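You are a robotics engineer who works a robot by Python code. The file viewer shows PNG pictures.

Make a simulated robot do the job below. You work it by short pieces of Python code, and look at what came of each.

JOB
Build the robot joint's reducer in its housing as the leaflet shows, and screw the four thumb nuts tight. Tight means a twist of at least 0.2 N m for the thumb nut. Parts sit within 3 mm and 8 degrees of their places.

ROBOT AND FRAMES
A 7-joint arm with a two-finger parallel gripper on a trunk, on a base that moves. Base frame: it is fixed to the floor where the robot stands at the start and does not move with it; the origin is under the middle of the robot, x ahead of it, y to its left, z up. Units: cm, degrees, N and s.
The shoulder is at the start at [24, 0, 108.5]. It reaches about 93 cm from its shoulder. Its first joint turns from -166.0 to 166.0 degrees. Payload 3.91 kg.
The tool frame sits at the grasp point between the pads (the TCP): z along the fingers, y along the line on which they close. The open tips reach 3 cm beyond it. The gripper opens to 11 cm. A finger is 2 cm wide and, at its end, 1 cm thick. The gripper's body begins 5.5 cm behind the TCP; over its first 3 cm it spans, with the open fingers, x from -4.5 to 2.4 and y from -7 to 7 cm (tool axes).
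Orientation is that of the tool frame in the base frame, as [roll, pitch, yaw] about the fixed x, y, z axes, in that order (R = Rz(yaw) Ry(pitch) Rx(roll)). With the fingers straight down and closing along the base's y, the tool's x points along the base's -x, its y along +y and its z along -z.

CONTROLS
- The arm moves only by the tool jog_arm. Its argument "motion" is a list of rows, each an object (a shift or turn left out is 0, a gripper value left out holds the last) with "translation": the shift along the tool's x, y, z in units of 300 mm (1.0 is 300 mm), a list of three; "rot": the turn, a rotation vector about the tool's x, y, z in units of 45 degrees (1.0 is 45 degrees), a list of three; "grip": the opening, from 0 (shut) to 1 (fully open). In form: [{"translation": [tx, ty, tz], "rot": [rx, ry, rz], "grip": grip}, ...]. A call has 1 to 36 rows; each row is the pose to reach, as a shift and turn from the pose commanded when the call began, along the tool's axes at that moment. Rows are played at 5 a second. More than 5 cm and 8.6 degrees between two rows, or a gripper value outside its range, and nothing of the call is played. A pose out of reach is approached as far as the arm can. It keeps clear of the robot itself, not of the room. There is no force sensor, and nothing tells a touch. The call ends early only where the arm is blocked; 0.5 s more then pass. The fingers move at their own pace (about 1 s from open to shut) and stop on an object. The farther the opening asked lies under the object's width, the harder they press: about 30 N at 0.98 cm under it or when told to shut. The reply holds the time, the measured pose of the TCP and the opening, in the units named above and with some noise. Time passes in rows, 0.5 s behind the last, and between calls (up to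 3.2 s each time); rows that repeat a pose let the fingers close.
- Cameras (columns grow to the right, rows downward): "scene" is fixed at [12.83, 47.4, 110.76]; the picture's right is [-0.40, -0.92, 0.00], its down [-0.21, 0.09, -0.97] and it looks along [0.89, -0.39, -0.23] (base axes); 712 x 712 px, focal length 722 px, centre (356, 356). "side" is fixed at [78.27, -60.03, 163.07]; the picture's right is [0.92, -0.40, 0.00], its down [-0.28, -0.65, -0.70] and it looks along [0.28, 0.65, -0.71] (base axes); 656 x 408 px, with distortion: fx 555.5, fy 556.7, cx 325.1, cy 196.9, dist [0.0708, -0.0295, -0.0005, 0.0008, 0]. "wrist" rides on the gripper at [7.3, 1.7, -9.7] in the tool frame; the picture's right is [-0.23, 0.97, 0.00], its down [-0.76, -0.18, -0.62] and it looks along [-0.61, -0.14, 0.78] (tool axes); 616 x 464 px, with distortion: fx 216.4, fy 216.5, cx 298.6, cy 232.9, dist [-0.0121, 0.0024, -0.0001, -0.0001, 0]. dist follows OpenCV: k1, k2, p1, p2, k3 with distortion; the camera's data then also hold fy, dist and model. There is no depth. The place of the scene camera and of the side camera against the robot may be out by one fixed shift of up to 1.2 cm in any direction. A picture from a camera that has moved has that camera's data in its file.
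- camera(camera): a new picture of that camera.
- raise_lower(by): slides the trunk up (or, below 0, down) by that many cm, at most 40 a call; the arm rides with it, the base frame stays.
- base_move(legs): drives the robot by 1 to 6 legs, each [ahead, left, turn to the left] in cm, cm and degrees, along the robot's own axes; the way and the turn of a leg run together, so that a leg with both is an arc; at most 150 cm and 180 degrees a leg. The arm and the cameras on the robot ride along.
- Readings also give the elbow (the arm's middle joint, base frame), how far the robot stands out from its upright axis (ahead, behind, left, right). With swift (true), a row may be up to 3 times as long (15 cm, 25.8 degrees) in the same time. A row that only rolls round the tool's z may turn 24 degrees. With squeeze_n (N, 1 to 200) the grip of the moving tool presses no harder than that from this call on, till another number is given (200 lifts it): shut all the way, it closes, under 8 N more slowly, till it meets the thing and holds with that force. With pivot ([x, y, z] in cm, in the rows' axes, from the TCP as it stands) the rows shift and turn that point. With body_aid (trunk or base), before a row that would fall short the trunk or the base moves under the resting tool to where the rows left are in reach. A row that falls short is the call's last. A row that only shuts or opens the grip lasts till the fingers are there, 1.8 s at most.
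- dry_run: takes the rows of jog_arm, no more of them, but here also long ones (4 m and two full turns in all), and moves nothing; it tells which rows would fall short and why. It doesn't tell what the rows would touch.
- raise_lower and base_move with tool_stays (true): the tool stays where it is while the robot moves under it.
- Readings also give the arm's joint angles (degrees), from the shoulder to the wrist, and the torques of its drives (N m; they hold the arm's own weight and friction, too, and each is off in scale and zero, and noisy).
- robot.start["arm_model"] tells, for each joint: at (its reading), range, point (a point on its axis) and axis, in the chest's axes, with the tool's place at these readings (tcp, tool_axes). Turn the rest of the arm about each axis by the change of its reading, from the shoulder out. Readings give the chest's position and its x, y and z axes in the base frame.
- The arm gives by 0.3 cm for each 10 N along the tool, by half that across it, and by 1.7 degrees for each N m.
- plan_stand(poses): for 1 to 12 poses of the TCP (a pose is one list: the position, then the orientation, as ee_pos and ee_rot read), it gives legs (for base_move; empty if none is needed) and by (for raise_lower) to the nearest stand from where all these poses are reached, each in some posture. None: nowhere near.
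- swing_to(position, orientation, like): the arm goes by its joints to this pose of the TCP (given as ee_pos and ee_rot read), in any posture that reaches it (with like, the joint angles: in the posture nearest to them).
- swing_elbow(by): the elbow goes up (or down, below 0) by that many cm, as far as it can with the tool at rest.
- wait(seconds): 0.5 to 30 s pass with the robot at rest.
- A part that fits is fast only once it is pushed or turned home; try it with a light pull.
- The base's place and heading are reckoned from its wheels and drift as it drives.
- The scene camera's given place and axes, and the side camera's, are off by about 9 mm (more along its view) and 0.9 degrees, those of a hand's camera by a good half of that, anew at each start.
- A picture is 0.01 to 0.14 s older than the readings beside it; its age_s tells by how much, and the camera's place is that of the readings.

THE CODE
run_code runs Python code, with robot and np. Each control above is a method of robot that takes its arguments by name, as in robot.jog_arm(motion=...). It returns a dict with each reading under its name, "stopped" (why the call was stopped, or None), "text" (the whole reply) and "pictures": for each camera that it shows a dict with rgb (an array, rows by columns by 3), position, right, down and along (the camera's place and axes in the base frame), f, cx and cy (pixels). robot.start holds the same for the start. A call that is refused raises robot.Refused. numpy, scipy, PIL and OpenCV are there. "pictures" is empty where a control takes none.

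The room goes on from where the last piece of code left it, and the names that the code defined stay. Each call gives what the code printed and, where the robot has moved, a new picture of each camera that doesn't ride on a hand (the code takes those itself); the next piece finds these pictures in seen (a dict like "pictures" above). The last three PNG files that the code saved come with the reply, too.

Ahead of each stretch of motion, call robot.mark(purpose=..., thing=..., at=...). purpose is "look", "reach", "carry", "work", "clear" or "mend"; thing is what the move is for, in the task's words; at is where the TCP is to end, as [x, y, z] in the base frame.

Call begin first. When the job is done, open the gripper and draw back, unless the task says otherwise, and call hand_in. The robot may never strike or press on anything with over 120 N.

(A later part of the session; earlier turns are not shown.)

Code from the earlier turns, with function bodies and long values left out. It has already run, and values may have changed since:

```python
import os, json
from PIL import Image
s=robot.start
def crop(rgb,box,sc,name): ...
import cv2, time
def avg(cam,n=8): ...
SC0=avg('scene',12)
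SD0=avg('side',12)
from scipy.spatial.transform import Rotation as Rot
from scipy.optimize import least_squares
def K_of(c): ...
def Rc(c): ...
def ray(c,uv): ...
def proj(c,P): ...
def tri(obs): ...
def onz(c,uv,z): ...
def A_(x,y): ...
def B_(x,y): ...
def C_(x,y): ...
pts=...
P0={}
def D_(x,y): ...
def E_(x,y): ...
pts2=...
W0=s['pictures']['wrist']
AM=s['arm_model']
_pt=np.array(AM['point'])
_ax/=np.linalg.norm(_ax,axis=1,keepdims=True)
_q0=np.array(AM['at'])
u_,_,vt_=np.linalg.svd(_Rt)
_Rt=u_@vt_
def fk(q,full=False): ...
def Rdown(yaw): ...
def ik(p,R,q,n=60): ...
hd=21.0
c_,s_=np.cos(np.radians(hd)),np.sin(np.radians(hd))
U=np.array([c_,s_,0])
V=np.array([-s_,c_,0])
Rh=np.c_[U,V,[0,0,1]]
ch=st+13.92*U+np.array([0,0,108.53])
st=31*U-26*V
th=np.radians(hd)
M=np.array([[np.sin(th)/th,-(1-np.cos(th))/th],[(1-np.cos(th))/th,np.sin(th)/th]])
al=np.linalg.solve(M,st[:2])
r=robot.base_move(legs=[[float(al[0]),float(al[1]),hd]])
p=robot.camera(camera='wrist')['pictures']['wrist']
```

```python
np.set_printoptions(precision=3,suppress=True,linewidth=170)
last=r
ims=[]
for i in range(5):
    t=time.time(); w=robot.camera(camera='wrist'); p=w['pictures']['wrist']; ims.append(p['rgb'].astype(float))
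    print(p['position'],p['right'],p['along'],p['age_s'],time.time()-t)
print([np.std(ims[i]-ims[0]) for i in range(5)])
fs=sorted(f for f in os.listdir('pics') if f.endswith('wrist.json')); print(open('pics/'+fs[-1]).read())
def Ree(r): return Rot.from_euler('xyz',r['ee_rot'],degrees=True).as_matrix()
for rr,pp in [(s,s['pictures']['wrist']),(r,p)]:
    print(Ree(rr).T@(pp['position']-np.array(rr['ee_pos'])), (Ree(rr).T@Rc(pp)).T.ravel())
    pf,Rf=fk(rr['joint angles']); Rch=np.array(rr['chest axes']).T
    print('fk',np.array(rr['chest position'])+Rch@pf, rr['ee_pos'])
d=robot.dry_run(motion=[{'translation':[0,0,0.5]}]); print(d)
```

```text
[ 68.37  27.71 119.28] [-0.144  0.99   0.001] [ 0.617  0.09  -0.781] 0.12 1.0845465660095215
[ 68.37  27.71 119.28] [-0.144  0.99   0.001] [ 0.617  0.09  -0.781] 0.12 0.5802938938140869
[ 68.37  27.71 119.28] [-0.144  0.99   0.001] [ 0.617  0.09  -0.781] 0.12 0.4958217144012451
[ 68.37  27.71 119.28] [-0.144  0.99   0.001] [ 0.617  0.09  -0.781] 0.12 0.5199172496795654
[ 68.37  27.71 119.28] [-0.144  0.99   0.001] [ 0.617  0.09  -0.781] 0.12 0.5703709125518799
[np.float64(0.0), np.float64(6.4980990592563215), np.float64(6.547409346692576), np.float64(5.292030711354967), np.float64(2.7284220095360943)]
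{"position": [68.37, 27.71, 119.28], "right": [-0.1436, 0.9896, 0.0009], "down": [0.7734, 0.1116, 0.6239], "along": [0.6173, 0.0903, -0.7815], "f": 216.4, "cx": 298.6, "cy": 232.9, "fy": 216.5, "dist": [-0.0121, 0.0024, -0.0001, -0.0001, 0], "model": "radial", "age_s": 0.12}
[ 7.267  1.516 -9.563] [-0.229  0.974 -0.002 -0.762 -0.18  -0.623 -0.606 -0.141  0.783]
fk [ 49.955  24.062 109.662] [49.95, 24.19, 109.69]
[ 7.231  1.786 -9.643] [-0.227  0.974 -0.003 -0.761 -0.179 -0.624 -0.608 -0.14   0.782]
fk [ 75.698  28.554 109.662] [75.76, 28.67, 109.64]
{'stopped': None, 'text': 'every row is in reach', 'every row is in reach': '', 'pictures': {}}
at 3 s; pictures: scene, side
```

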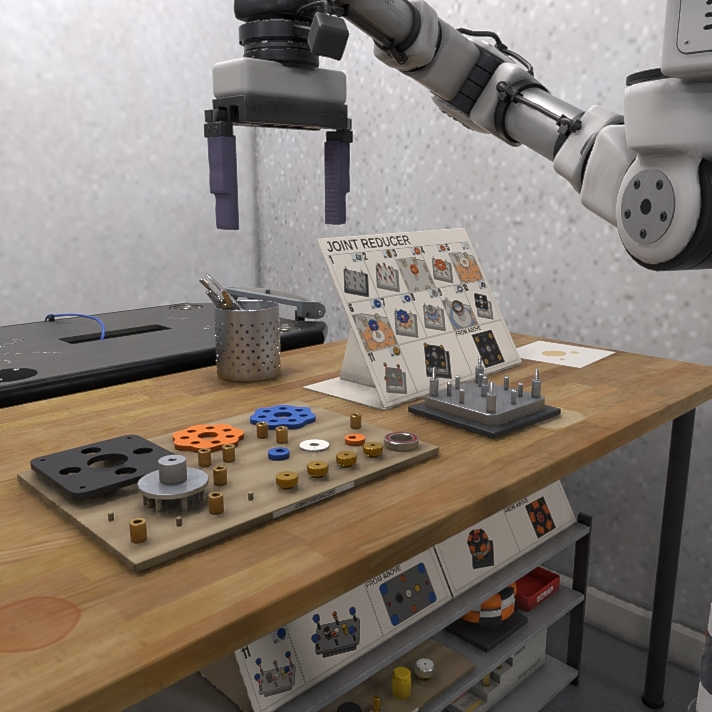

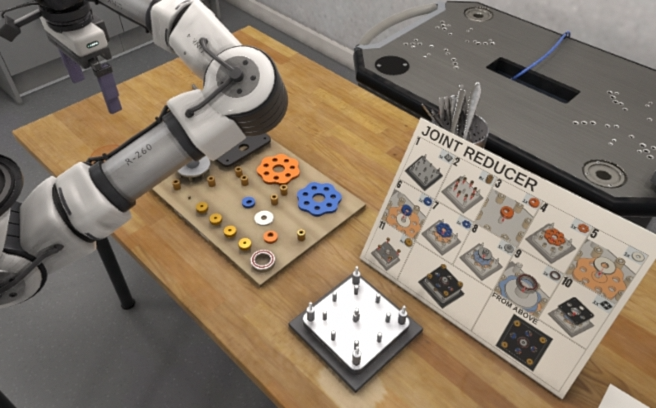

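```python
HD=21.4
Rh=Rot.from_euler('z',HD,degrees=True).as_matrix()   # W (table) frame -> base
def camW(c):
    q=dict(c)
    for k in ['position','right','down','along']: q[k]=Rh.T@np.array(c[k],float)
    return q
SCW=camW(SC0); SDW=camW(SD0)
PW={k:Rh.T@v for k,v in P0.items()}
class S: pass
S.p=Rh.T@np.array([75.74,28.66,109.63]); S.R=Rdown(0); S.yaw=0.; S.g=11.0; S.last=last; S.log=[]
VIEWS=[]
def readW(r):
    return Rh.T@np.array(r['ee_pos']), Rh.T@Ree(r)
def fkW(r):
    pf,Rf=fk(r['joint angles']); Rch=np.array(r['chest axes']).T
    return Rh.T@(np.array(r['chest position'])+Rch@pf), Rh.T@Rch@Rf
def look(n=4,tag=''):
    acc=0
    for i in range(n):
        p=robot.camera(camera='wrist')['pictures']['wrist']; acc=acc+p['rgb'].astype(np.float32)
    c=camW(p); c['img']=acc/n; c['rgb']=np.clip(acc/n+.5,0,255).astype(np.uint8)
    c['cmd_p']=S.p.copy(); c['cmd_R']=S.R.copy(); c['yaw']=S.yaw; c['g']=S.g; c['r']={k:v for k,v in S.last.items() if k!='pictures'}; c['tag']=tag; c['id']=len(VIEWS)
    VIEWS.append(c); return c
def mark(purpose,thing,p): robot.mark(purpose=purpose,thing=thing,at=[round(float(x),2) for x in Rh@np.array(p,float)])
def play(poses,**kw):
    # poses: list of (p, yaw, opening cm[, R])
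    out=None
    for i0 in range(0,len(poses),36):
        ch=poses[i0:i0+36]; rows=[]
        for ps in ch:
            R=ps[3] if len(ps)>3 else Rdown(ps[1])
            rv=Rot.from_matrix(S.R.T@R).as_rotvec()
            if len(ps)<=3:
                want=-np.radians(ps[1]-S.yaw)
                if abs(want)>np.pi*0.98:
                    n=np.linalg.norm(rv); ax=rv/n
                    cands=[ax*(n+2*np.pi*k) for k in (-1,0,1)]
                    rv=min(cands,key=lambda v:abs(v[2]-want))
            rows.append({'translation':[float(x) for x in S.R.T@(np.array(ps[0])-S.p)/30],'rot':[float(x) for x in np.degrees(rv)/45],'grip':float(np.clip(ps[2]/11.0,0,1))})
        out=robot.jog_arm(motion=rows,**kw)
        ps=ch[-1]; S.p=np.array(ps[0],float); S.yaw=float(ps[1]); S.g=float(ps[2]); S.R=ps[3] if len(ps)>3 else Rdown(ps[1]); S.last=out
        S.log.append((S.p.copy(),S.R.copy(),S.yaw,{k:v for k,v in out.items() if k!='pictures'}))
        pm,Rm=readW(out); pf,Rf=fkW(out)
        print('t',out['time_s'],'cmd',S.p,round(S.yaw,1),'ee-cmd',pm-S.p,'fk-cmd',pf-S.p,'drot',np.round(np.degrees(Rot.from_matrix(Rm@S.R.T).as_rotvec()),2),'open',out['opening'],'q',out['joint angles'],'stop',out['stopped'])
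        if out['stopped']: print(out['text']); raise RuntimeError('stopped')
    return out
def path(wps,vmax=4.2,wmax=7.8,acc=1.6,blend=3.0,g=None,gspan=(0,0.7),yspan=None,vend=None):
    # smooth rows from the commanded pose through wps=[(p,yaw),..]; rounded corners; speed ramps
    P=[S.p.copy()]+[np.array(w[0],float) for w in wps]; Y=[S.yaw]+[w[1] for w in wps]
    X=np.array([np.r_[p,y*vmax/wmax] for p,y in zip(P,Y)])
    pts=[X[0]]
    for i in range(1,len(X)-1):
        a=X[i-1]-X[i]; b=X[i+1]-X[i]
        la,lb=np.linalg.norm(a),np.linalg.norm(b)
        A=X[i]+a/la*min(blend,la*.5); B=X[i]+b/lb*min(blend,lb*.5)
        for t in np.linspace(0,1,12): pts.append((1-t)**2*A+2*t*(1-t)*X[i]+t*t*B)
    pts.append(X[-1]); pts=np.array(pts); d=np.diff(pts,axis=0)
    sl=np.r_[0,np.cumsum(np.maximum(np.linalg.norm(d[:,:3],axis=1),np.abs(d[:,3]))+1e-9)]; L=sl[-1]
    ss=np.linspace(0,L,400); sm=(ss[1:]+ss[:-1])/2
    v=np.minimum(vmax,np.sqrt(2*acc*np.minimum(sm,L-sm))+1e-6)
    tt=np.r_[0,np.cumsum(np.diff(ss)/v)]; n=max(1,int(np.ceil(tt[-1]-1e-6)))
    sk=np.interp(np.arange(1,n+1)/n*tt[-1],tt,ss)
    out=[]
    for k,s_ in enumerate(sk):
        x=np.array([np.interp(s_,sl,pts[:,j]) for j in range(4)])
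        f=np.clip(((k+1)/n-gspan[0])/(gspan[1]-gspan[0]),0,1)
        out.append((x[:3],x[3]*wmax/vmax,S.g if g is None else S.g+(g-S.g)*f))
    return out
def show(c,name,box=None,sc=2,pts=None,lines=None,gamma=1):
    img=c['img'] if 'img' in c else c['rgb'].astype(np.float32)
    if box is None: box=(0,0,img.shape[1],img.shape[0])
    x0,y0,x1,y1=[int(round(b)) for b in box]
    M=np.array([[sc,0,(-x0+.5)*sc-.5],[0,sc,(-y0+.5)*sc-.5]],float)
    im=cv2.warpAffine(img,M,(int((x1-x0)*sc),int((y1-y0)*sc)),flags=cv2.INTER_LANCZOS4)
    im=np.ascontiguousarray(np.clip(255*(np.clip(im,0,255)/255)**gamma,0,255).astype(np.uint8))
    f=lambda uv:(np.array(uv,float).reshape(-1,2)@M[:,:2].T+M[:,2])
    if lines is not None:
        for l in lines: cv2.polylines(im,[np.round(np.clip(f(l),-1e4,1e4)*16).astype(np.int32)],False,(0,255,0),1,cv2.LINE_AA,4)
    if pts is not None:
        for q in f(pts):
            if np.all(np.abs(q)<1e4): cv2.circle(im,tuple(np.round(q*16).astype(int).tolist()),24,(255,0,0),-1,cv2.LINE_AA,4)
    if name: Image.fromarray(im).save(name)
    return im
c=look(6,'start')
show(c,'w.png',(40,120,400,290),4,pts=proj(c,np.array(list(PW.values()))))
for k,v in PW.items(): print(k,v)
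```

```text
cov_c [107.472   3.947  78.988]
cov_h1 [112.927   9.404  79.135]
cov_h2 [113.064  -1.7    79.04 ]
cov_h3 [101.889   9.525  79.121]
hub [95.376  2.219 82.035]
odisc [109.042 -11.034  78.075]
bdisc [109.019 -23.977  77.993]
r1 [89.677  9.518 79.272]
r2 [89.745  0.577 79.214]
r3 [95.66 -3.94 79.22]
r4 [101.776  -5.809  79.218]
r5 [101.026  -8.825  79.18 ]
r6 [105.099 -17.208  79.156]
r7 [101.733 -17.907  79.175]
r8 [ 99.018 -29.163  79.074]
bcam [ 97.666 -14.171  77.971]
wash [ 97.185 -19.7    77.543]
ocam [ 94.667 -24.725  77.877]
bear [ 89.577 -28.405  78.239]
n1 [89.536 -8.839 78.695]
n2 [ 89.552 -13.536  78.643]
n3 [ 89.571 -18.252  78.576]
n4 [ 89.581 -22.925  78.586]
bc1 [85.75  11.998 77.206]
bc2 [ 85.958 -31.749  76.92 ]
bc3 [115.507 -31.803  76.997]
stA [ 97.932 -45.097  83.301]
stB [ 97.509 -56.33   83.206]
stC [ 86.369 -55.88   83.174]
stD [ 86.905 -44.597  83.13 ]
shaft [ 92.159 -50.481  81.842]
pA [ 96.123 -46.732  80.922]
pAB [ 97.587 -50.732  80.924]
pB [ 95.842 -54.528  80.881]
pBC [ 91.897 -55.98   80.854]
pC [ 88.137 -54.221  80.854]
pCD [ 86.721 -50.236  80.84 ]
pDA [ 92.399 -44.988  80.855]
fxA [100.863 -42.523  76.779]
fxD [ 84.171 -41.754  76.687]
fxC [ 83.418 -58.468  76.817]
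lf_bl [104.184 -40.802  76.274]
lf_tl [118.996 -40.161 102.263]
lf_br [106.033 -82.502  76.024]
at 3 s; pictures: w.png
```

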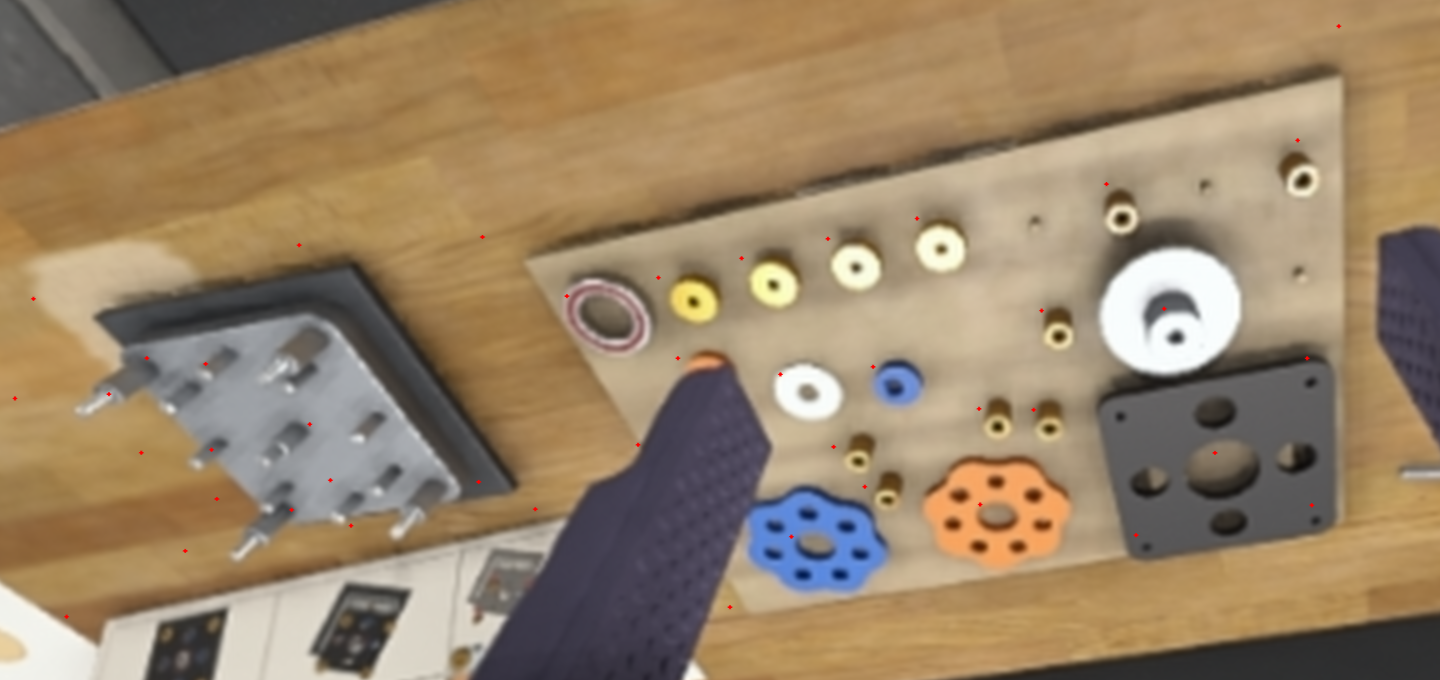

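```python
def F_(x,y): return (40+x/4-.5,120+y/4-.5)
ob0={'r1':F_(1303,179),'r2':F_(1122,218),'r3':F_(1058,335),'r4':F_(1049,427),'r5':F_(998,426),'r6':F_(887,496),'r7':F_(858,460),'hub':F_(1176,337),
'n1':F_(941,249),'n2':F_(856,267),'n3':F_(773,285),'n4':F_(694,301),'bear':F_(607,317),'wash':F_(808,392),'bcam':F_(898,386),'odisc':F_(998,514),'bdisc':F_(816,544),
'cov_c':F_(1222,468),'cov_h1':F_(1316,520),'cov_h2':F_(1146,547),'cov_h3':F_(1311,382),'bc1':F_(1342,76),'bc2':F_(526,262),'fxD':F_(354,265),'fxC':F_(97,317),'fxA':F_(513,489),'stC':F_(84,408),'stB':F_(239,554),'stA':F_(398,533)}
ks=list(ob0); X=np.array([PW[k] for k in ks]); uv=np.array([ob0[k] for k in ks]); cen=X.mean(0)
def f(x): return (proj(c,(X-cen)@Rot.from_rotvec(x[3:6]).as_matrix().T+cen+x[:3])-uv).ravel()
o=least_squares(f,np.zeros(6)); print(o.x[:3],np.degrees(o.x[3:]),np.sqrt(np.mean(o.fun**2)))
P1={k:(v-cen)@Rot.from_rotvec(o.x[3:6]).as_matrix().T+cen+o.x[:3] for k,v in PW.items()}
for k in ['r1','r2','r8','bc1','bc2','bc3','shaft','fxD']: print(k,P1[k])
tgt=P1['r1'].copy(); tgt[2]=P1['bc1'][2]+3+12
mark('reach','first roller',[tgt[0],tgt[1],P1['bc1'][2]+3.7])
play(path([(tgt,-30)],g=5.0))
c=look(4,'r1 high'); show(c,'w.png',pts=proj(c,np.array(list(P1.values()))))
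```

```text
[ 2.296  0.417 -1.329] [ 0.464  0.292 -0.302] 0.30826702352111607
r1 [92.117  9.967 78.194]
r2 [92.137  1.028 78.063]
r8 [101.251 -28.759  77.636]
bc1 [88.193 12.485 76.169]
bc2 [ 88.167 -31.259  75.527]
bc3 [117.716 -31.468  75.453]
shaft [ 94.294 -50.062  80.266]
fxD [ 86.326 -41.252  75.223]
t 4.9 cmd [92.117  9.967 91.169] -30.0 ee-cmd [ 0.137 -0.066 -0.129] fk-cmd [ 0.036  0.03  -0.058] drot [-0.   0.  -0.1] open 5.01 q [7.1, 99.7, -93.6, 100.9, -81.2, 84.7, -56.9] stop None
at 5 s; pictures: scene, side, w.png
```

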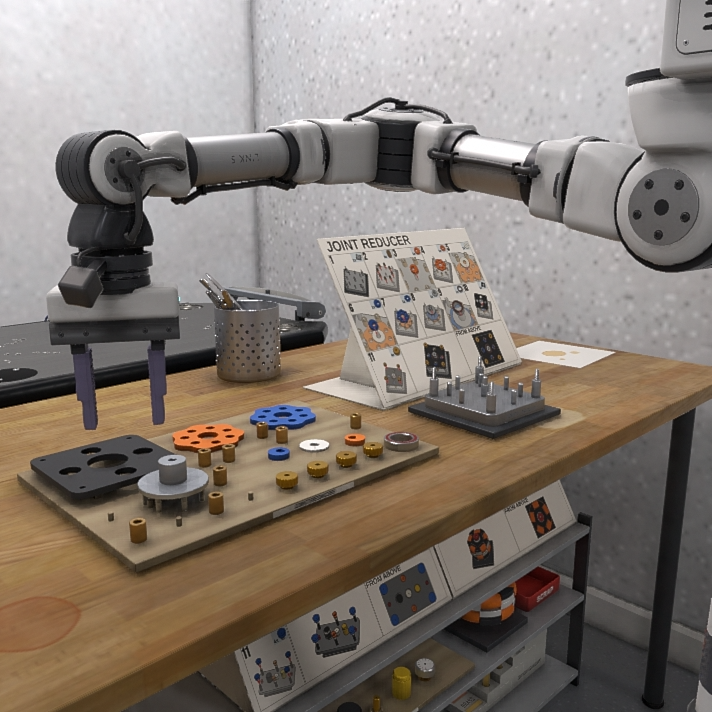

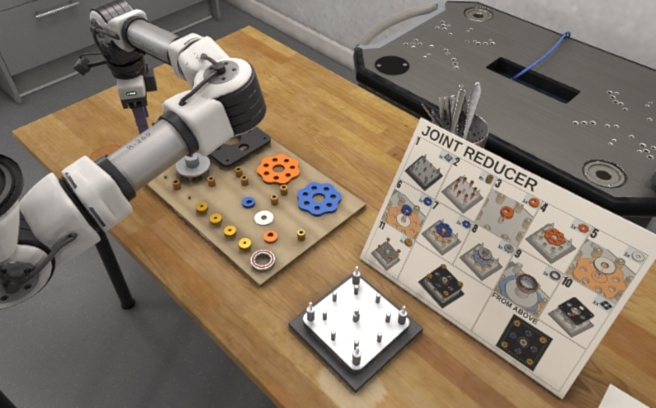

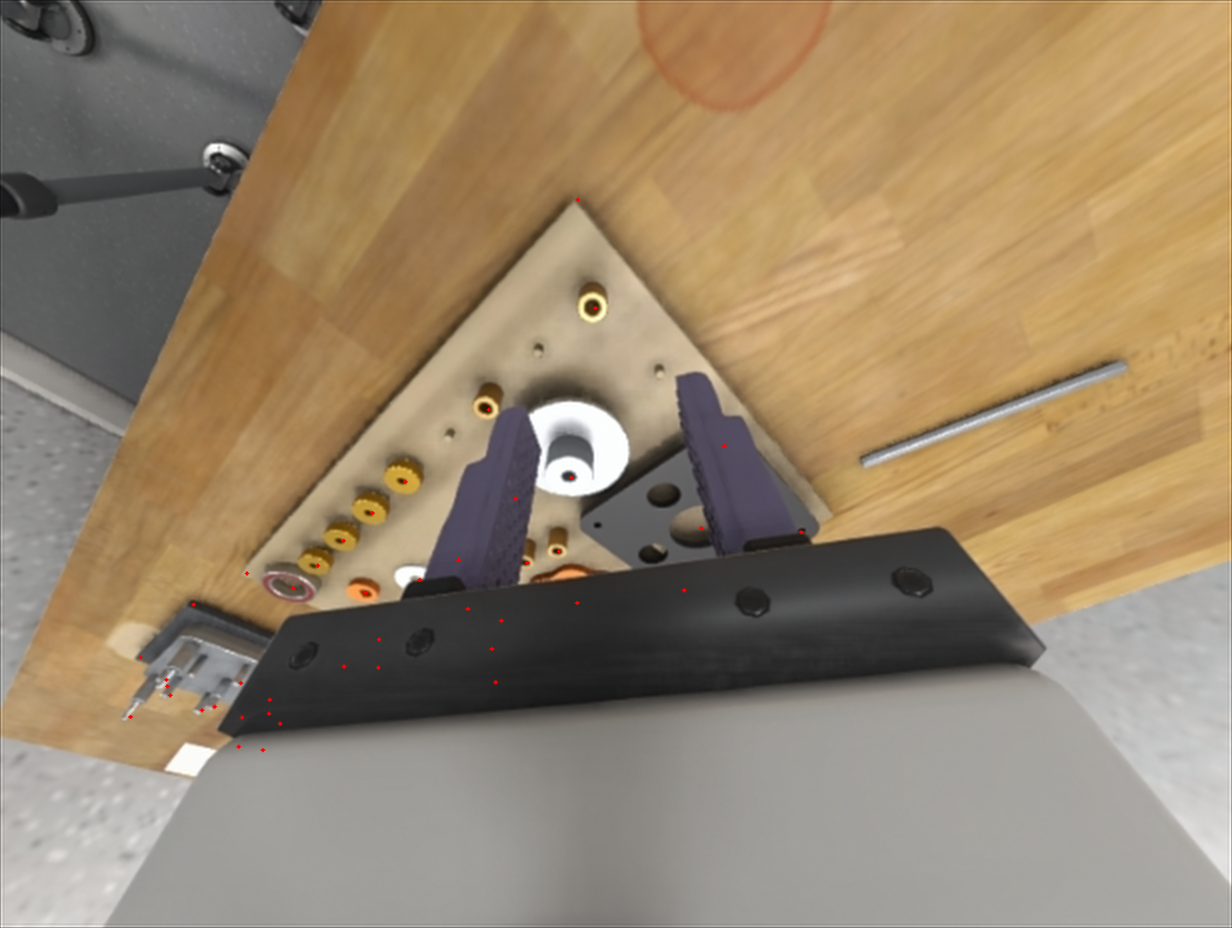

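```python
tgt=np.array([92.0,9.9,83.8])
play(path([(tgt,-70)],g=3.2))
c=look(4,'r1 low'); show(c,'w.png',pts=proj(c,np.array(list(P1.values()))))
show(c,'a.png',(220,140,400,310),7)
```

```text
t 7.1 cmd [92.   9.9 83.8] -70.0 ee-cmd [ 0.094 -0.022 -0.07 ] fk-cmd [ 0.042 -0.051 -0.043] drot [ 0.03 -0.09 -0.1 ] open 3.14 q [6.2, 95.9, -101.2, 101.2, -86.5, 77.9, -15.9] stop None
at 7 s; pictures: scene, side, w.png, a.png
```

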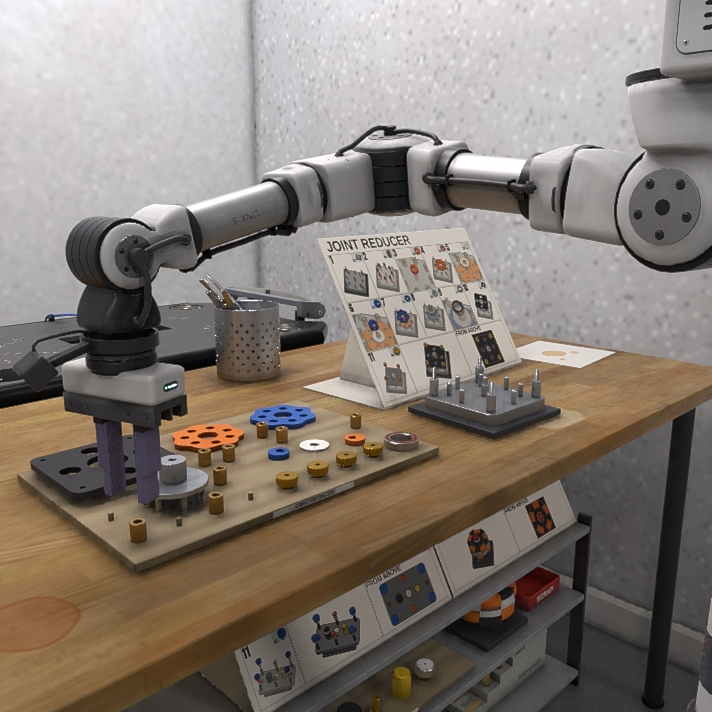

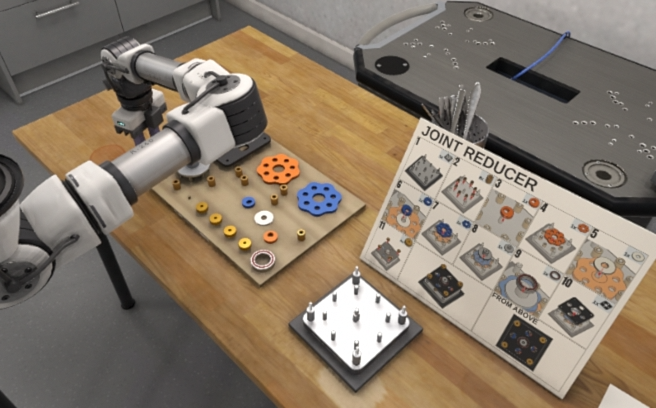

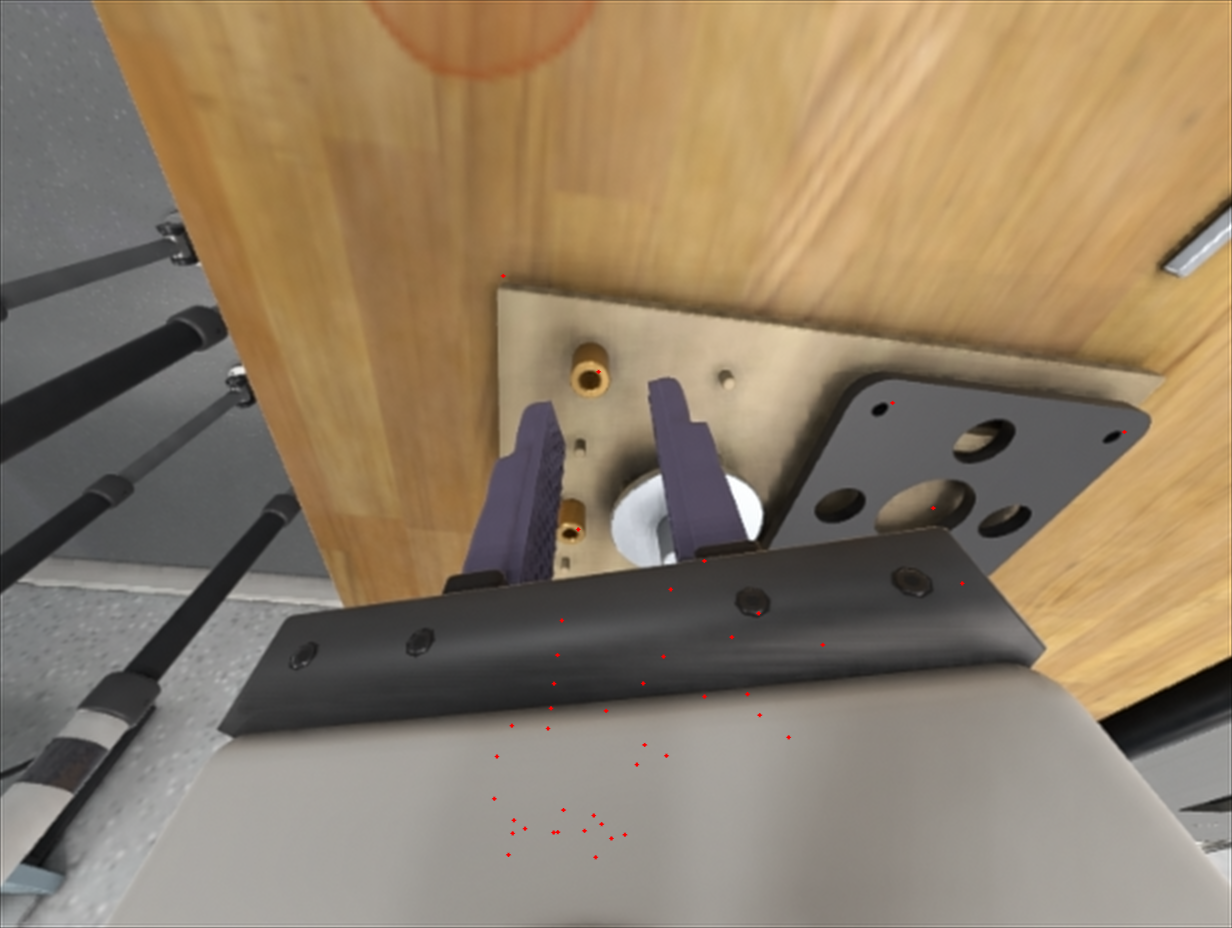

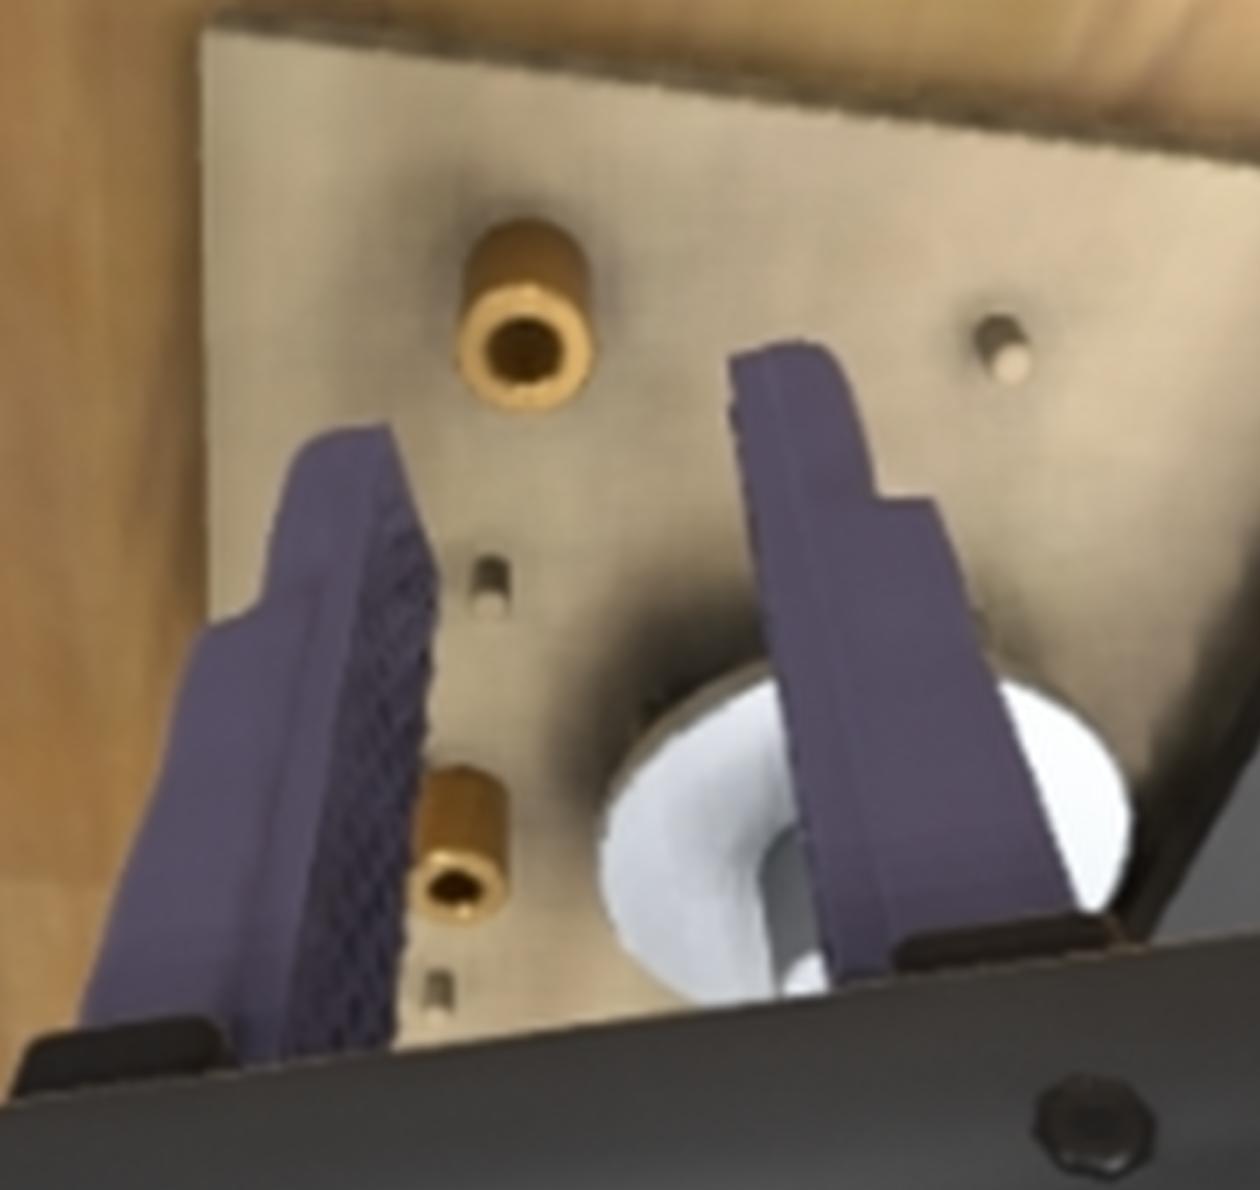

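```python
def tile(ims,name,cols=3):
    h=max(i.shape[0] for i in ims); w=max(i.shape[1] for i in ims); rows=(len(ims)+cols-1)//cols
    o=np.zeros((rows*h,cols*w,3),np.uint8)
    for k,i in enumerate(ims): o[k//cols*h:k//cols*h+i.shape[0],k%cols*w:k%cols*w+i.shape[1]]=i
    Image.fromarray(o).save(name)
HE_t0=np.array([7.27,1.68,-9.65])
HE_R0=Rot.from_matrix([v['cmd_R'].T@Rc(v) for v in VIEWS]).mean().as_matrix()
for v in VIEWS: print(v['cmd_R'].T@(v['position']-v['cmd_p']), np.degrees(Rot.from_matrix(HE_R0.T@v['cmd_R'].T@Rc(v)).as_rotvec()))
def toolcam(t=None,R=None):
    t=HE_t0 if t is None else t; R=HE_R0 if R is None else R
    v=VIEWS[0]; return dict(position=t,right=R[:,0],down=R[:,1],along=R[:,2],f=v['f'],fy=v['fy'],cx=v['cx'],cy=v['cy'],dist=v['dist'])
tc=toolcam(); ims=[]
for sg in (-1,1):
    for v in VIEWS:
        g=v['g']; pp=proj(tc,[[1,sg*g/2,3],[-1,sg*g/2,3],[1,sg*(g/2+1),3]])
        x,y=np.round(pp[0]); box=(x-20,y-12,x+20,y+36); print(box,pp[0])
        ims.append(show(v,None,box,10,pts=pp))
tile(ims,'a.png')
```

```text
[ 7.209  1.805 -9.65 ] [-0.023  0.009 -0.063]
[ 7.287  1.85  -9.581] [ 0.001 -0.082 -0.009]
[ 7.338  1.784 -9.65 ] [0.022 0.073 0.073]
(np.float64(197.0), np.float64(194.0), np.float64(237.0), np.float64(242.0)) [216.699 206.017]
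(np.float64(238.0), np.float64(185.0), np.float64(278.0), np.float64(233.0)) [258.386 197.041]
(np.float64(251.0), np.float64(182.0), np.float64(291.0), np.float64(230.0)) [271.403 194.246]
(np.float64(363.0), np.float64(158.0), np.float64(403.0), np.float64(206.0)) [382.765 170.486]
(np.float64(314.0), np.float64(169.0), np.float64(354.0), np.float64(217.0)) [333.794 180.902]
(np.float64(300.0), np.float64(172.0), np.float64(340.0), np.float64(220.0)) [319.656 183.918]
at 7 s; pictures: a.png
```

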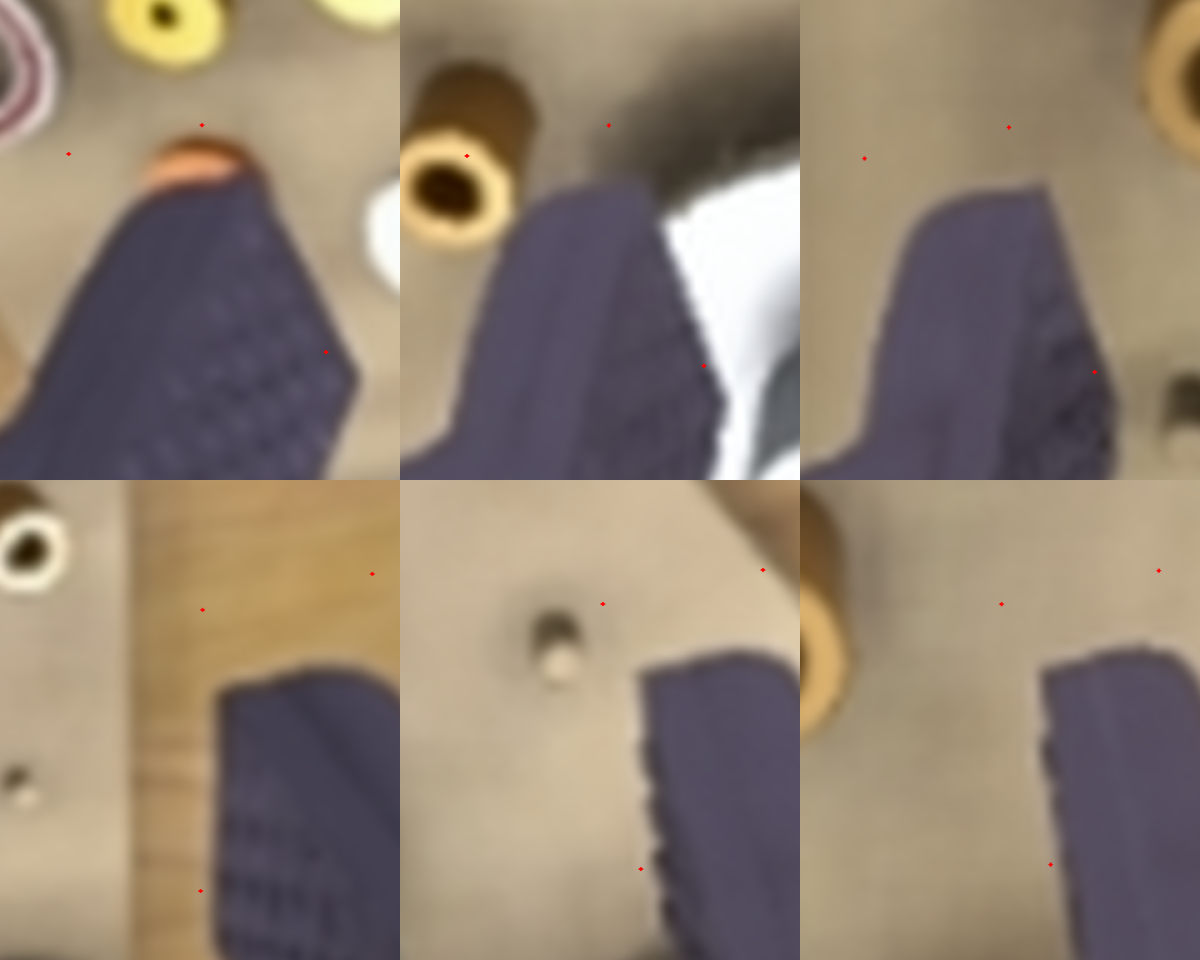

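```python
from scipy.sparse import lil_matrix
from scipy import ndimage as ndi
G={'he_t':HE_t0.copy(),'he_r':np.zeros(3),'zt':np.array([75.0]),'tilt':np.zeros(2),'fing':np.array([0.95,3.0,0.0])}
def toolpose(v,G_=None):
    G_=G if G_ is None else G_
    d=G_.get('dv%d'%v['id'],np.zeros(6))
    return v['cmd_p']+d[:3], Rot.from_rotvec(d[3:]).as_matrix()@v['cmd_R']
def HE(G_=None):
    G_=G if G_ is None else G_
    return G_['he_t'], HE_R0@Rot.from_rotvec(G_['he_r']).as_matrix()
def cam(v,G_=None):
    p,R=toolpose(v,G_); t,Rh_=HE(G_); M=R@Rh_
    return dict(position=p+R@t,right=M[:,0],down=M[:,1],along=M[:,2],M=M,f=v['f'],fy=v['fy'],cx=v['cx'],cy=v['cy'],dist=v['dist'],img=v['img'])
def Rc(c):
    if 'M' in c: return c['M']
    R=np.array([c['right'],c['down'],c['along']],float).T
    u,_,vt=np.linalg.svd(R); return u@vt
def gripmask(v):
    m=np.zeros((464,616),np.uint8)
    cv2.fillPoly(m,[np.array([(20,464),(104,362),(138,303),(472,258),(528,320),(570,380),(616,440),(616,464)],np.int32)],1)
    tc=toolcam(*HE()); g=v['r']['opening']
    for sg in (-1,1):
        for (z0,z1,th,w) in [(3.1,0.5,1.2,1.2),(0.9,-4,1.9,1.2),(-3.2,-5.5,2.3,1.4)]:
            P=np.array([[x,sg*(g/2+y),z] for x in (-w,w) for y in (-0.2,th) for z in (z0,z1)])
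            cv2.fillConvexPoly(m,cv2.convexHull(np.round(proj(tc,P)).astype(np.int32)),1)
    return m
def boxhull(c,lo,hi):
    P=np.array([[x,y,z] for x in np.linspace(lo[0],hi[0],12) for y in np.linspace(lo[1],hi[1],12) for z in (lo[2],hi[2])])
    X=(P-c['position'])@Rc(c); ok=(X[:,2]>0.25*np.linalg.norm(X,axis=1))
    if ok.sum()<3: return None
    return cv2.convexHull(np.round(proj(c,P[ok])).astype(np.int32))
OBST=[((87.3,-32.3,75),(119,13.2,76.3)),((102,-3.5,75),(117,12.5,78.3)),((84.5,-60,75),(104,-40.5,76)),((86.5,-58,75),(102,-42.5,82)),((105,-84,75),(125,-38,76)),((109,16,75),(119,42,76))]
def woodmask(v):
    c=cam(v); m=gripmask(v)
    for lo,hi in OBST:
        h=boxhull(c,lo,hi)
        if h is not None: cv2.fillConvexPoly(m,h,1)
    hsv=cv2.cvtColor(cv2.GaussianBlur(v['rgb'],(0,0),1),cv2.COLOR_RGB2HSV)
    m|=~((hsv[...,0]>5)&(hsv[...,0]<26)&(hsv[...,1]>45)&(hsv[...,2]>50))
    m[:3]=1;m[-3:]=1;m[:,:3]=1;m[:,-3:]=1
    return cv2.dilate(m,np.ones((5,5),np.uint8))==0
RES=0.08; U0,U1,V0,V1=77.2,128,-80,45
gu,gv=np.meshgrid(np.arange(U0,U1,RES),np.arange(V0,V1,RES),indexing='ij')
def planez(u,v,G_=None):
    G_=G if G_ is None else G_
    return G_['zt'][0]+G_['tilt'][0]*(u-97)+G_['tilt'][1]*(v+20)
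def ortho(v):
    c=cam(v); P=np.stack([gu,gv,planez(gu,gv)],-1).reshape(-1,3)
    X=(P-c['position'])@Rc(c); dist=np.linalg.norm(X,axis=1); ok=X[:,2]>0.4*dist
    uv=np.full((len(P),2),-10,np.float32); uv[ok]=proj(c,P[ok]); uv=uv.reshape(gu.shape+(2,))
    L=np.log(v['img']@np.array([.3,.5,.2],np.float32)+5)
    I=cv2.remap(L,uv,None,cv2.INTER_CUBIC); m=cv2.remap(woodmask(v).astype(np.uint8),uv,None,cv2.INTER_NEAREST)>0
    h=c['position'][2]-G['zt'][0]; cs=X[:,2]/dist
    gsd=(dist*cs/c['f']*np.sqrt(np.abs(cs)*dist/h)).reshape(gu.shape)
    m&=(dist.reshape(gu.shape)<h*2.3)
    return I,m,gsd
def bandpass(I,m,s1,s2):
    mf=m.astype(np.float32); g=lambda a,s:cv2.GaussianBlur(a,(0,0),s)
    return (g(I*mf,s1)/(g(mf,s1)+1e-6)-g(I*mf,s2)/(g(mf,s2)+1e-6))*mf
def match(a,b,oa,ob,s1=1.5,s2=7,hw=22):
    m=oa[1]&ob[1]
    if m.sum()<4000: return []
    A=bandpass(oa[0],m,s1,s2); B=bandpass(ob[0],m,s1,s2); out=[]
    me=cv2.erode(m.astype(np.uint8),np.ones((7,7),np.uint8))>0
    ca,cb=cam(a),cam(b); yy,xx=np.mgrid[-hw:hw+1,-hw:hw+1].astype(np.float32)
    for i in range(hw,A.shape[0]-hw,2*hw):
        for j in range(hw,A.shape[1]-hw,2*hw):
            w=me[i-hw:i+hw+1,j-hw:j+hw+1]
            if w.mean()<0.6: continue
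            T=A[i-hw:i+hw+1,j-hw:j+hw+1]; gi,gj=np.gradient(T); d=np.zeros(2)
            for it in range(15):
                Bp=cv2.remap(B,xx+np.float32(j+d[1]),yy+np.float32(i+d[0]),cv2.INTER_CUBIC)
                k=T[w].std()/(Bp[w].std()+1e-9); Bp=Bp*k; hi_,hj_=np.gradient(Bp)
                Ja=np.c_[gi[w],gj[w]]; Jb=np.c_[hi_[w],hj_[w]]; J=(Ja+Jb)/2; e=(T-Bp)[w]
                st=np.linalg.solve(J.T@J+1e-9*np.eye(2),J.T@e); d+=np.clip(st,-1.5,1.5)
                if np.abs(st).max()<0.01: break
            cc=np.corrcoef(T[w],Bp[w])[0,1]
            if cc<0.6 or np.abs(d).max()>2.5*s1+3: continue
            H=(Ja.T@Jb+Jb.T@Ja)/2; ev,evec=np.linalg.eigh(H); ev=np.maximum(ev,1e-9)
            var=e.var()*4*np.pi*s1*s1*3/ev*RES**2+0.006**2
            Lw=(evec/np.sqrt(var)).T
            u,v_=gu[i,j],gv[i,j]; Pa=[u,v_,planez(u,v_)]; Pb=[u+d[0]*RES,v_+d[1]*RES,planez(u,v_)]
            out.append((proj(ca,Pa),proj(cb,Pb),Lw,d*RES,(u,v_),cc))
    return out
def onplane(c,uv,G_):
    P=onz(c,uv,G_['zt'][0]); vv=ray(c,uv)
    z=planez(P[:,0],P[:,1],G_); return P+vv*((z-P[:,2])/vv[:,2])[:,None]
def solve(blocks,free,G_=None,verbose=False,iters=12,fs=2.0):
    # blocks: (fn(G)->res, [param names], robust)
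    G_=G if G_ is None else G_
    idx={}; n=0
    for k in free: idx[k]=n; n+=len(G_[k])
    for it in range(iters):
        H=np.zeros((n,n)); g=np.zeros(n); cost=0
        for fn,deps,rob in blocks:
            r0=fn(G_); w=1/(1+(r0/fs)**2) if rob else np.ones(len(r0)); cols=[]; J=[]
            for k in deps:
                if k not in idx: continue
                for j in range(len(G_[k])):
                    old=G_[k][j]; G_[k][j]=old+1e-5; J.append((fn(G_)-r0)/1e-5); G_[k][j]=old; cols.append(idx[k]+j)
            cost+=np.sum(w*r0*r0)
            if not cols: continue
            J=np.array(J).T; H[np.ix_(cols,cols)]+=J.T@(J*w[:,None]); g[cols]+=J.T@(w*r0)
        st=-np.linalg.solve(H+1e-6*np.eye(n),g)
        for k in free: G_[k]=G_[k]+st[idx[k]:idx[k]+len(G_[k])]
        if np.abs(st).max()<2e-4: break
    C=np.linalg.inv(H+1e-6*np.eye(n))
    return {k:np.sqrt(np.diag(C))[idx[k]:idx[k]+len(G_[k])] for k in free}
def prior(k,mu,sg): return (lambda G_:(G_[k]-np.array(mu))/np.array(sg),[k],False)
def viewprior(v):
    k='dv%d'%v['id']; G.setdefault(k,np.zeros(6)); return prior(k,np.zeros(6),[.04]*3+[np.radians(.07)]*3)
FOBS=[(0,-1,1,(222.1,210.5)),(0,-1,-1,(232.5,231.3)),(1,-1,1,(262.1,202.3)),(1,-1,-1,(270.3,225.0)),(2,-1,1,(275.1,199.8)),(2,-1,-1,(282.5,222.5)),(0,1,1,(384.1,178.5)),(1,1,1,(337.3,187.6)),(2,1,1,(323.5,190.4))]
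def fingres(G_):
    tc=toolcam(*HE(G_)); w,z,dg=G_['fing']
    return np.concatenate([proj(tc,[sx*w,sy*(VIEWS[i]['g']/2+dg),z])-uv for i,sy,sx,uv in FOBS])/0.4
base_blocks=[prior('he_t',HE_t0,[.5]*3),prior('he_r',[0,0,0],[.012]*3),prior('tilt',[0,0],[.001]*2),prior('fing',[.95,3,0],[.1,.1,.05]),(fingres,['he_t','he_r','fing'],False)]
print(solve(base_blocks,['he_t','he_r','fing']))
print(G, fingres(G)*.4)
```

```text
{'he_t': array([0.15 , 0.119, 0.141]), 'he_r': array([0.01 , 0.008, 0.003]), 'fing': array([0.015, 0.098, 0.019])}
{'he_t': array([ 7.765,  1.532, -9.908]), 'he_r': array([ 0.006,  0.004, -0.012]), 'zt': array([75.]), 'tilt': array([0., 0.]), 'fing': array([0.962, 3.01 , 0.058])} [-0.335 -0.065  0.185  0.211  0.235  0.105  0.312 -0.378 -0.134  0.111 -0.113 -0.015  0.177 -0.05  -0.222  0.09  -0.089 -0.027]
at 7 s; pictures: none, as the robot has not moved
```

```python
h2=lambda x,y:(x/2-.25,y/2-.25)
POBS=[(0,k,uv) for k,uv in ob0.items()]
POBS+=[(1,'r1',h2(592,307)),(1,'r2',h2(487,407)),(1,'hub',h2(570,476)),(1,'n1',h2(403,479)),(1,'n2',h2(371,512)),(1,'bc1',h2(578,200)),(1,'r4',h2(557,550)),(1,'fxD',h2(192,603)),(1,'fxC',h2(139,658)),(1,'stC',h2(125,718)),(1,'bc2',h2(245,571))]
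POBS+=[(2,'r1',(220+524/7-.5,140+350/7-.5)),(2,'r2',(220+456/7-.5,140+888/7-.5)),(2,'bc1',(220+202/7-.5,140+30/7-.5)),(2,'cov_h3',h2(880,409)),(2,'cov_h1',h2(1112,437))]
FIXO={**pts,**pts2}
for k in FIXO: G['P_'+k]=P1[k].copy()
G['sc']=np.zeros(6); G['sd']=np.zeros(6)
def fcam(name,G_=None,src=None):
    G_=G if G_ is None else G_
    c0={'sc':SCW,'sd':SDW}[name]; d=G_[name]; M=Rot.from_rotvec(d[3:]).as_matrix()@Rc(c0)
    q=dict(c0); q.update(position=c0['position']+d[:3],M=M)
    if src is not None: q['rgb']=src['rgb']
    return q
def ptblock(i,k,uv,sg=0.5): return (lambda G_:(proj(cam(VIEWS[i],G_),G_['P_'+k])-uv)/sg,['he_t','he_r','dv%d'%i,'P_'+k],True)
def fxblock(n,k,uv,sg=0.4): return (lambda G_:(proj(fcam(n,G_),G_['P_'+k])-uv)/sg,[n,'P_'+k],True)
pt_blocks=[ptblock(*o) for o in POBS]+[fxblock(n,k,uv[j]) for k,uv in FIXO.items() for j,n in enumerate(['sc','sd'])]+[prior(n,np.zeros(6),[1.5]*3+[.02]*3) for n in ['sc','sd']]
lev=[(lambda G_:np.array([G_['P_r%d'%i][2]-G_['P_r1'][2] for i in range(2,9)])/.05,['P_r%d'%i for i in range(1,9)],False)]
vb=[viewprior(v) for v in VIEWS]
free=['he_t','he_r','fing','sc','sd']+['dv%d'%v['id'] for v in VIEWS]+['P_'+k for k in FIXO]
sg=solve(base_blocks+pt_blocks+vb+lev,free,fs=50); sg=solve(base_blocks+pt_blocks+vb+lev,free)
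for k in free: print(k,G[k],sg[k])
```

```text
he_t [ 7.856  1.562 -9.875] [0.062 0.043 0.115]
he_r [-0.001  0.004 -0.012] [0.002 0.003 0.002]
fing [0.969 3.    0.061] [0.014 0.098 0.018]
sc [ 0.614 -0.258 -0.705  0.002 -0.003  0.016] [0.251 0.204 0.245 0.002 0.003 0.003]
sd [ 1.741  0.501 -1.287 -0.003 -0.001  0.001] [0.399 0.395 0.509 0.003 0.004 0.003]
dv0 [-0.     0.028  0.017 -0.    -0.     0.001] [0.038 0.038 0.038 0.001 0.001 0.001]
dv1 [-0.023 -0.038  0.002 -0.     0.    -0.001] [0.032 0.033 0.036 0.001 0.001 0.001]
dv2 [ 0.021  0.01  -0.017  0.    -0.    -0.   ] [0.035 0.034 0.038 0.001 0.001 0.001]
P_cov_c [109.396   4.445  77.775] [0.118 0.105 0.181]
P_cov_h1 [114.912  10.017  77.887] [0.138 0.103 0.192]
P_cov_h2 [115.055  -1.158  77.832] [0.134 0.125 0.188]
P_cov_h3 [103.819   9.964  77.863] [0.092 0.083 0.176]
P_hub [97.261  2.52  80.875] [0.075 0.083 0.156]
P_odisc [110.983 -10.546  76.902] [0.127 0.138 0.177]
P_bdisc [111.016 -23.492  76.865] [0.142 0.171 0.172]
P_r1 [91.466  9.794 78.064] [0.046 0.06  0.151]
P_r2 [91.524  0.829 78.066] [0.055 0.082 0.15 ]
P_r3 [97.521 -3.64  78.07 ] [0.086 0.101 0.154]
P_r4 [103.665  -5.437  78.07 ] [0.093 0.109 0.157]
P_r5 [102.916  -8.443  78.057] [0.1   0.118 0.156]
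P_r6 [107.019 -16.766  78.055] [0.121 0.145 0.156]
P_r7 [103.653 -17.519  78.068] [0.114 0.143 0.155]
P_r8 [100.957 -28.776  78.044] [0.133 0.177 0.152]
P_bcam [ 99.574 -13.822  76.873] [0.105 0.13  0.16 ]
P_wash [ 99.094 -19.372  76.446] [0.113 0.145 0.16 ]
P_ocam [ 96.57  -24.413  76.805] [0.122 0.16  0.157]
P_bear [ 91.471 -28.135  77.2  ] [0.123 0.164 0.155]
P_n1 [91.355 -8.611 77.59 ] [0.079 0.107 0.151]
P_n2 [ 91.427 -13.327  77.552] [0.087 0.12  0.15 ]
P_n3 [ 91.444 -18.031  77.515] [0.104 0.134 0.153]
P_n4 [ 91.45  -22.683  77.534] [0.112 0.147 0.153]
P_bc1 [87.511 12.24  75.978] [0.053 0.057 0.156]
P_bc2 [ 87.869 -31.512  75.88 ] [0.128 0.174 0.153]
P_bc3 [117.656 -31.187  75.948] [0.172 0.206 0.187]
P_stA [ 99.94  -44.674  82.274] [0.165 0.219 0.156]
P_stB [ 99.585 -55.869  82.161] [0.191 0.256 0.161]
P_stC [ 88.353 -55.498  82.221] [0.182 0.25  0.159]
P_stD [ 88.848 -44.279  82.145] [0.161 0.215 0.157]
P_shaft [ 94.169 -50.094  80.834] [0.177 0.235 0.161]
P_pA [ 98.139 -46.326  79.895] [0.17  0.226 0.161]
P_pAB [ 99.64  -50.296  79.897] [0.182 0.24  0.165]
P_pB [ 97.906 -54.1    79.854] [0.189 0.251 0.166]
P_pBC [ 93.95  -55.576  79.844] [0.191 0.254 0.167]
P_pC [ 90.159 -53.852  79.861] [0.186 0.247 0.166]
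P_pCD [ 88.708 -49.897  79.852] [0.176 0.233 0.164]
P_pDA [ 94.381 -44.622  79.841] [0.164 0.219 0.159]
P_fxA [102.875 -42.109  75.725] [0.165 0.218 0.167]
P_fxD [ 86.134 -41.458  75.644] [0.152 0.205 0.158]
P_fxC [ 85.521 -58.132  75.828] [0.195 0.262 0.167]
P_lf_bl [106.233 -40.357  75.179] [0.167 0.218 0.172]
P_lf_tl [121.046 -39.509 101.222] [0.208 0.223 0.16 ]
P_lf_br [108.437 -81.989  74.907] [0.279 0.362 0.206]
at 7 s; pictures: none, as the robot has not moved
```

```python
MATCH={}
def mblock(a,b,ms):
    ua=np.array([m[0] for m in ms]); ub=np.array([m[1] for m in ms]); L=np.array([m[2] for m in ms])
    def fn(G_):
        d=(onplane(cam(a,G_),ua,G_)-onplane(cam(b,G_),ub,G_))[:,:2]
        return np.einsum('nij,nj->ni',L,d).ravel()
    return (fn,['he_t','he_r','zt','tilt','dv%d'%a['id'],'dv%d'%b['id']],True)
def domatch(pairs,s1=1.5,s2=7,quiet=False):
    O={i:ortho(VIEWS[i]) for i in set(sum([list(p) for p in pairs],[]))}
    for i,j in pairs:
        ms=match(VIEWS[i],VIEWS[j],O[i],O[j],s1,s2)
        if len(ms)>=4:
            MATCH[(i,j)]=mblock(VIEWS[i],VIEWS[j],ms)
            if not quiet: print((i,j),len(ms),'shift',np.median([m[3] for m in ms],0),'cc',round(np.median([m[5] for m in ms]),2))
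        else: MATCH.pop((i,j),None)
    return O
t=time.time()
for s1,s2 in [(3,12),(2,8),(1.8,7)]:
    O=domatch([(0,1),(1,2),(0,2)],s1,s2)
    sg=solve(base_blocks+pt_blocks+vb+lev+list(MATCH.values()),free+['zt','tilt'])
    print({k:np.round(np.median(np.abs(b[0](G))),2) for k,b in MATCH.items()})
print(time.time()-t)
for k in ['he_t','he_r','fing','zt','tilt','dv0','dv1','dv2','P_r1','P_bc1','P_shaft']: print(k,G[k],sg[k])
im=np.stack([np.clip(128+bandpass(O[i][0],O[i][1],1.5,8)*1500,0,255) for i in range(3)],-1).astype(np.uint8)
Image.fromarray(im[::-1,::-1]).save('a.png')
```

```text
(0, 1) 52 shift [-0.093 -0.025] cc 0.97
(1, 2) 25 shift [ 0.014 -0.008] cc 0.98
(0, 2) 20 shift [-0.075 -0.022] cc 0.95
{(0, 1): np.float64(0.39), (1, 2): np.float64(0.36), (0, 2): np.float64(0.23)}
(0, 1) 48 shift [-0.005 -0.002] cc 0.98
(1, 2) 25 shift [-0.003  0.007] cc 0.98
(0, 2) 19 shift [-0.009 -0.009] cc 0.95
{(0, 1): np.float64(0.22), (1, 2): np.float64(0.22), (0, 2): np.float64(0.29)}
(0, 1) 47 shift [-0.001 -0.002] cc 0.98
(1, 2) 25 shift [-0.     0.004] cc 0.98
(0, 2) 19 shift [-0.002 -0.005] cc 0.96
{(0, 1): np.float64(0.21), (1, 2): np.float64(0.31), (0, 2): np.float64(0.32)}
16.101866245269775
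he_t [ 7.878  1.539 -9.885] [0.043 0.026 0.113]
he_r [-0.001  0.005 -0.013] [0.001 0.002 0.002]
fing [0.972 2.999 0.063] [0.013 0.098 0.017]
zt [75.12] [0.119]
tilt [-0.001 -0.   ] [0.001 0.001]
dv0 [-0.035  0.008  0.     0.001 -0.001  0.   ] [0.035 0.035 0.036 0.001 0.001 0.001]
dv1 [ 0.026 -0.009 -0.035 -0.002  0.001 -0.001] [0.027 0.026 0.025 0.001 0.001 0.001]
dv2 [ 0.007  0.001  0.036  0.001 -0.001  0.001] [0.031 0.029 0.03  0.001 0.001 0.001]
P_r1 [91.469  9.81  78.12 ] [0.045 0.047 0.125]
P_bc1 [87.514 12.247 76.039] [0.047 0.048 0.132]
P_shaft [ 94.18  -49.994  80.829] [0.16  0.148 0.144]
at 7 s; pictures: a.png
```

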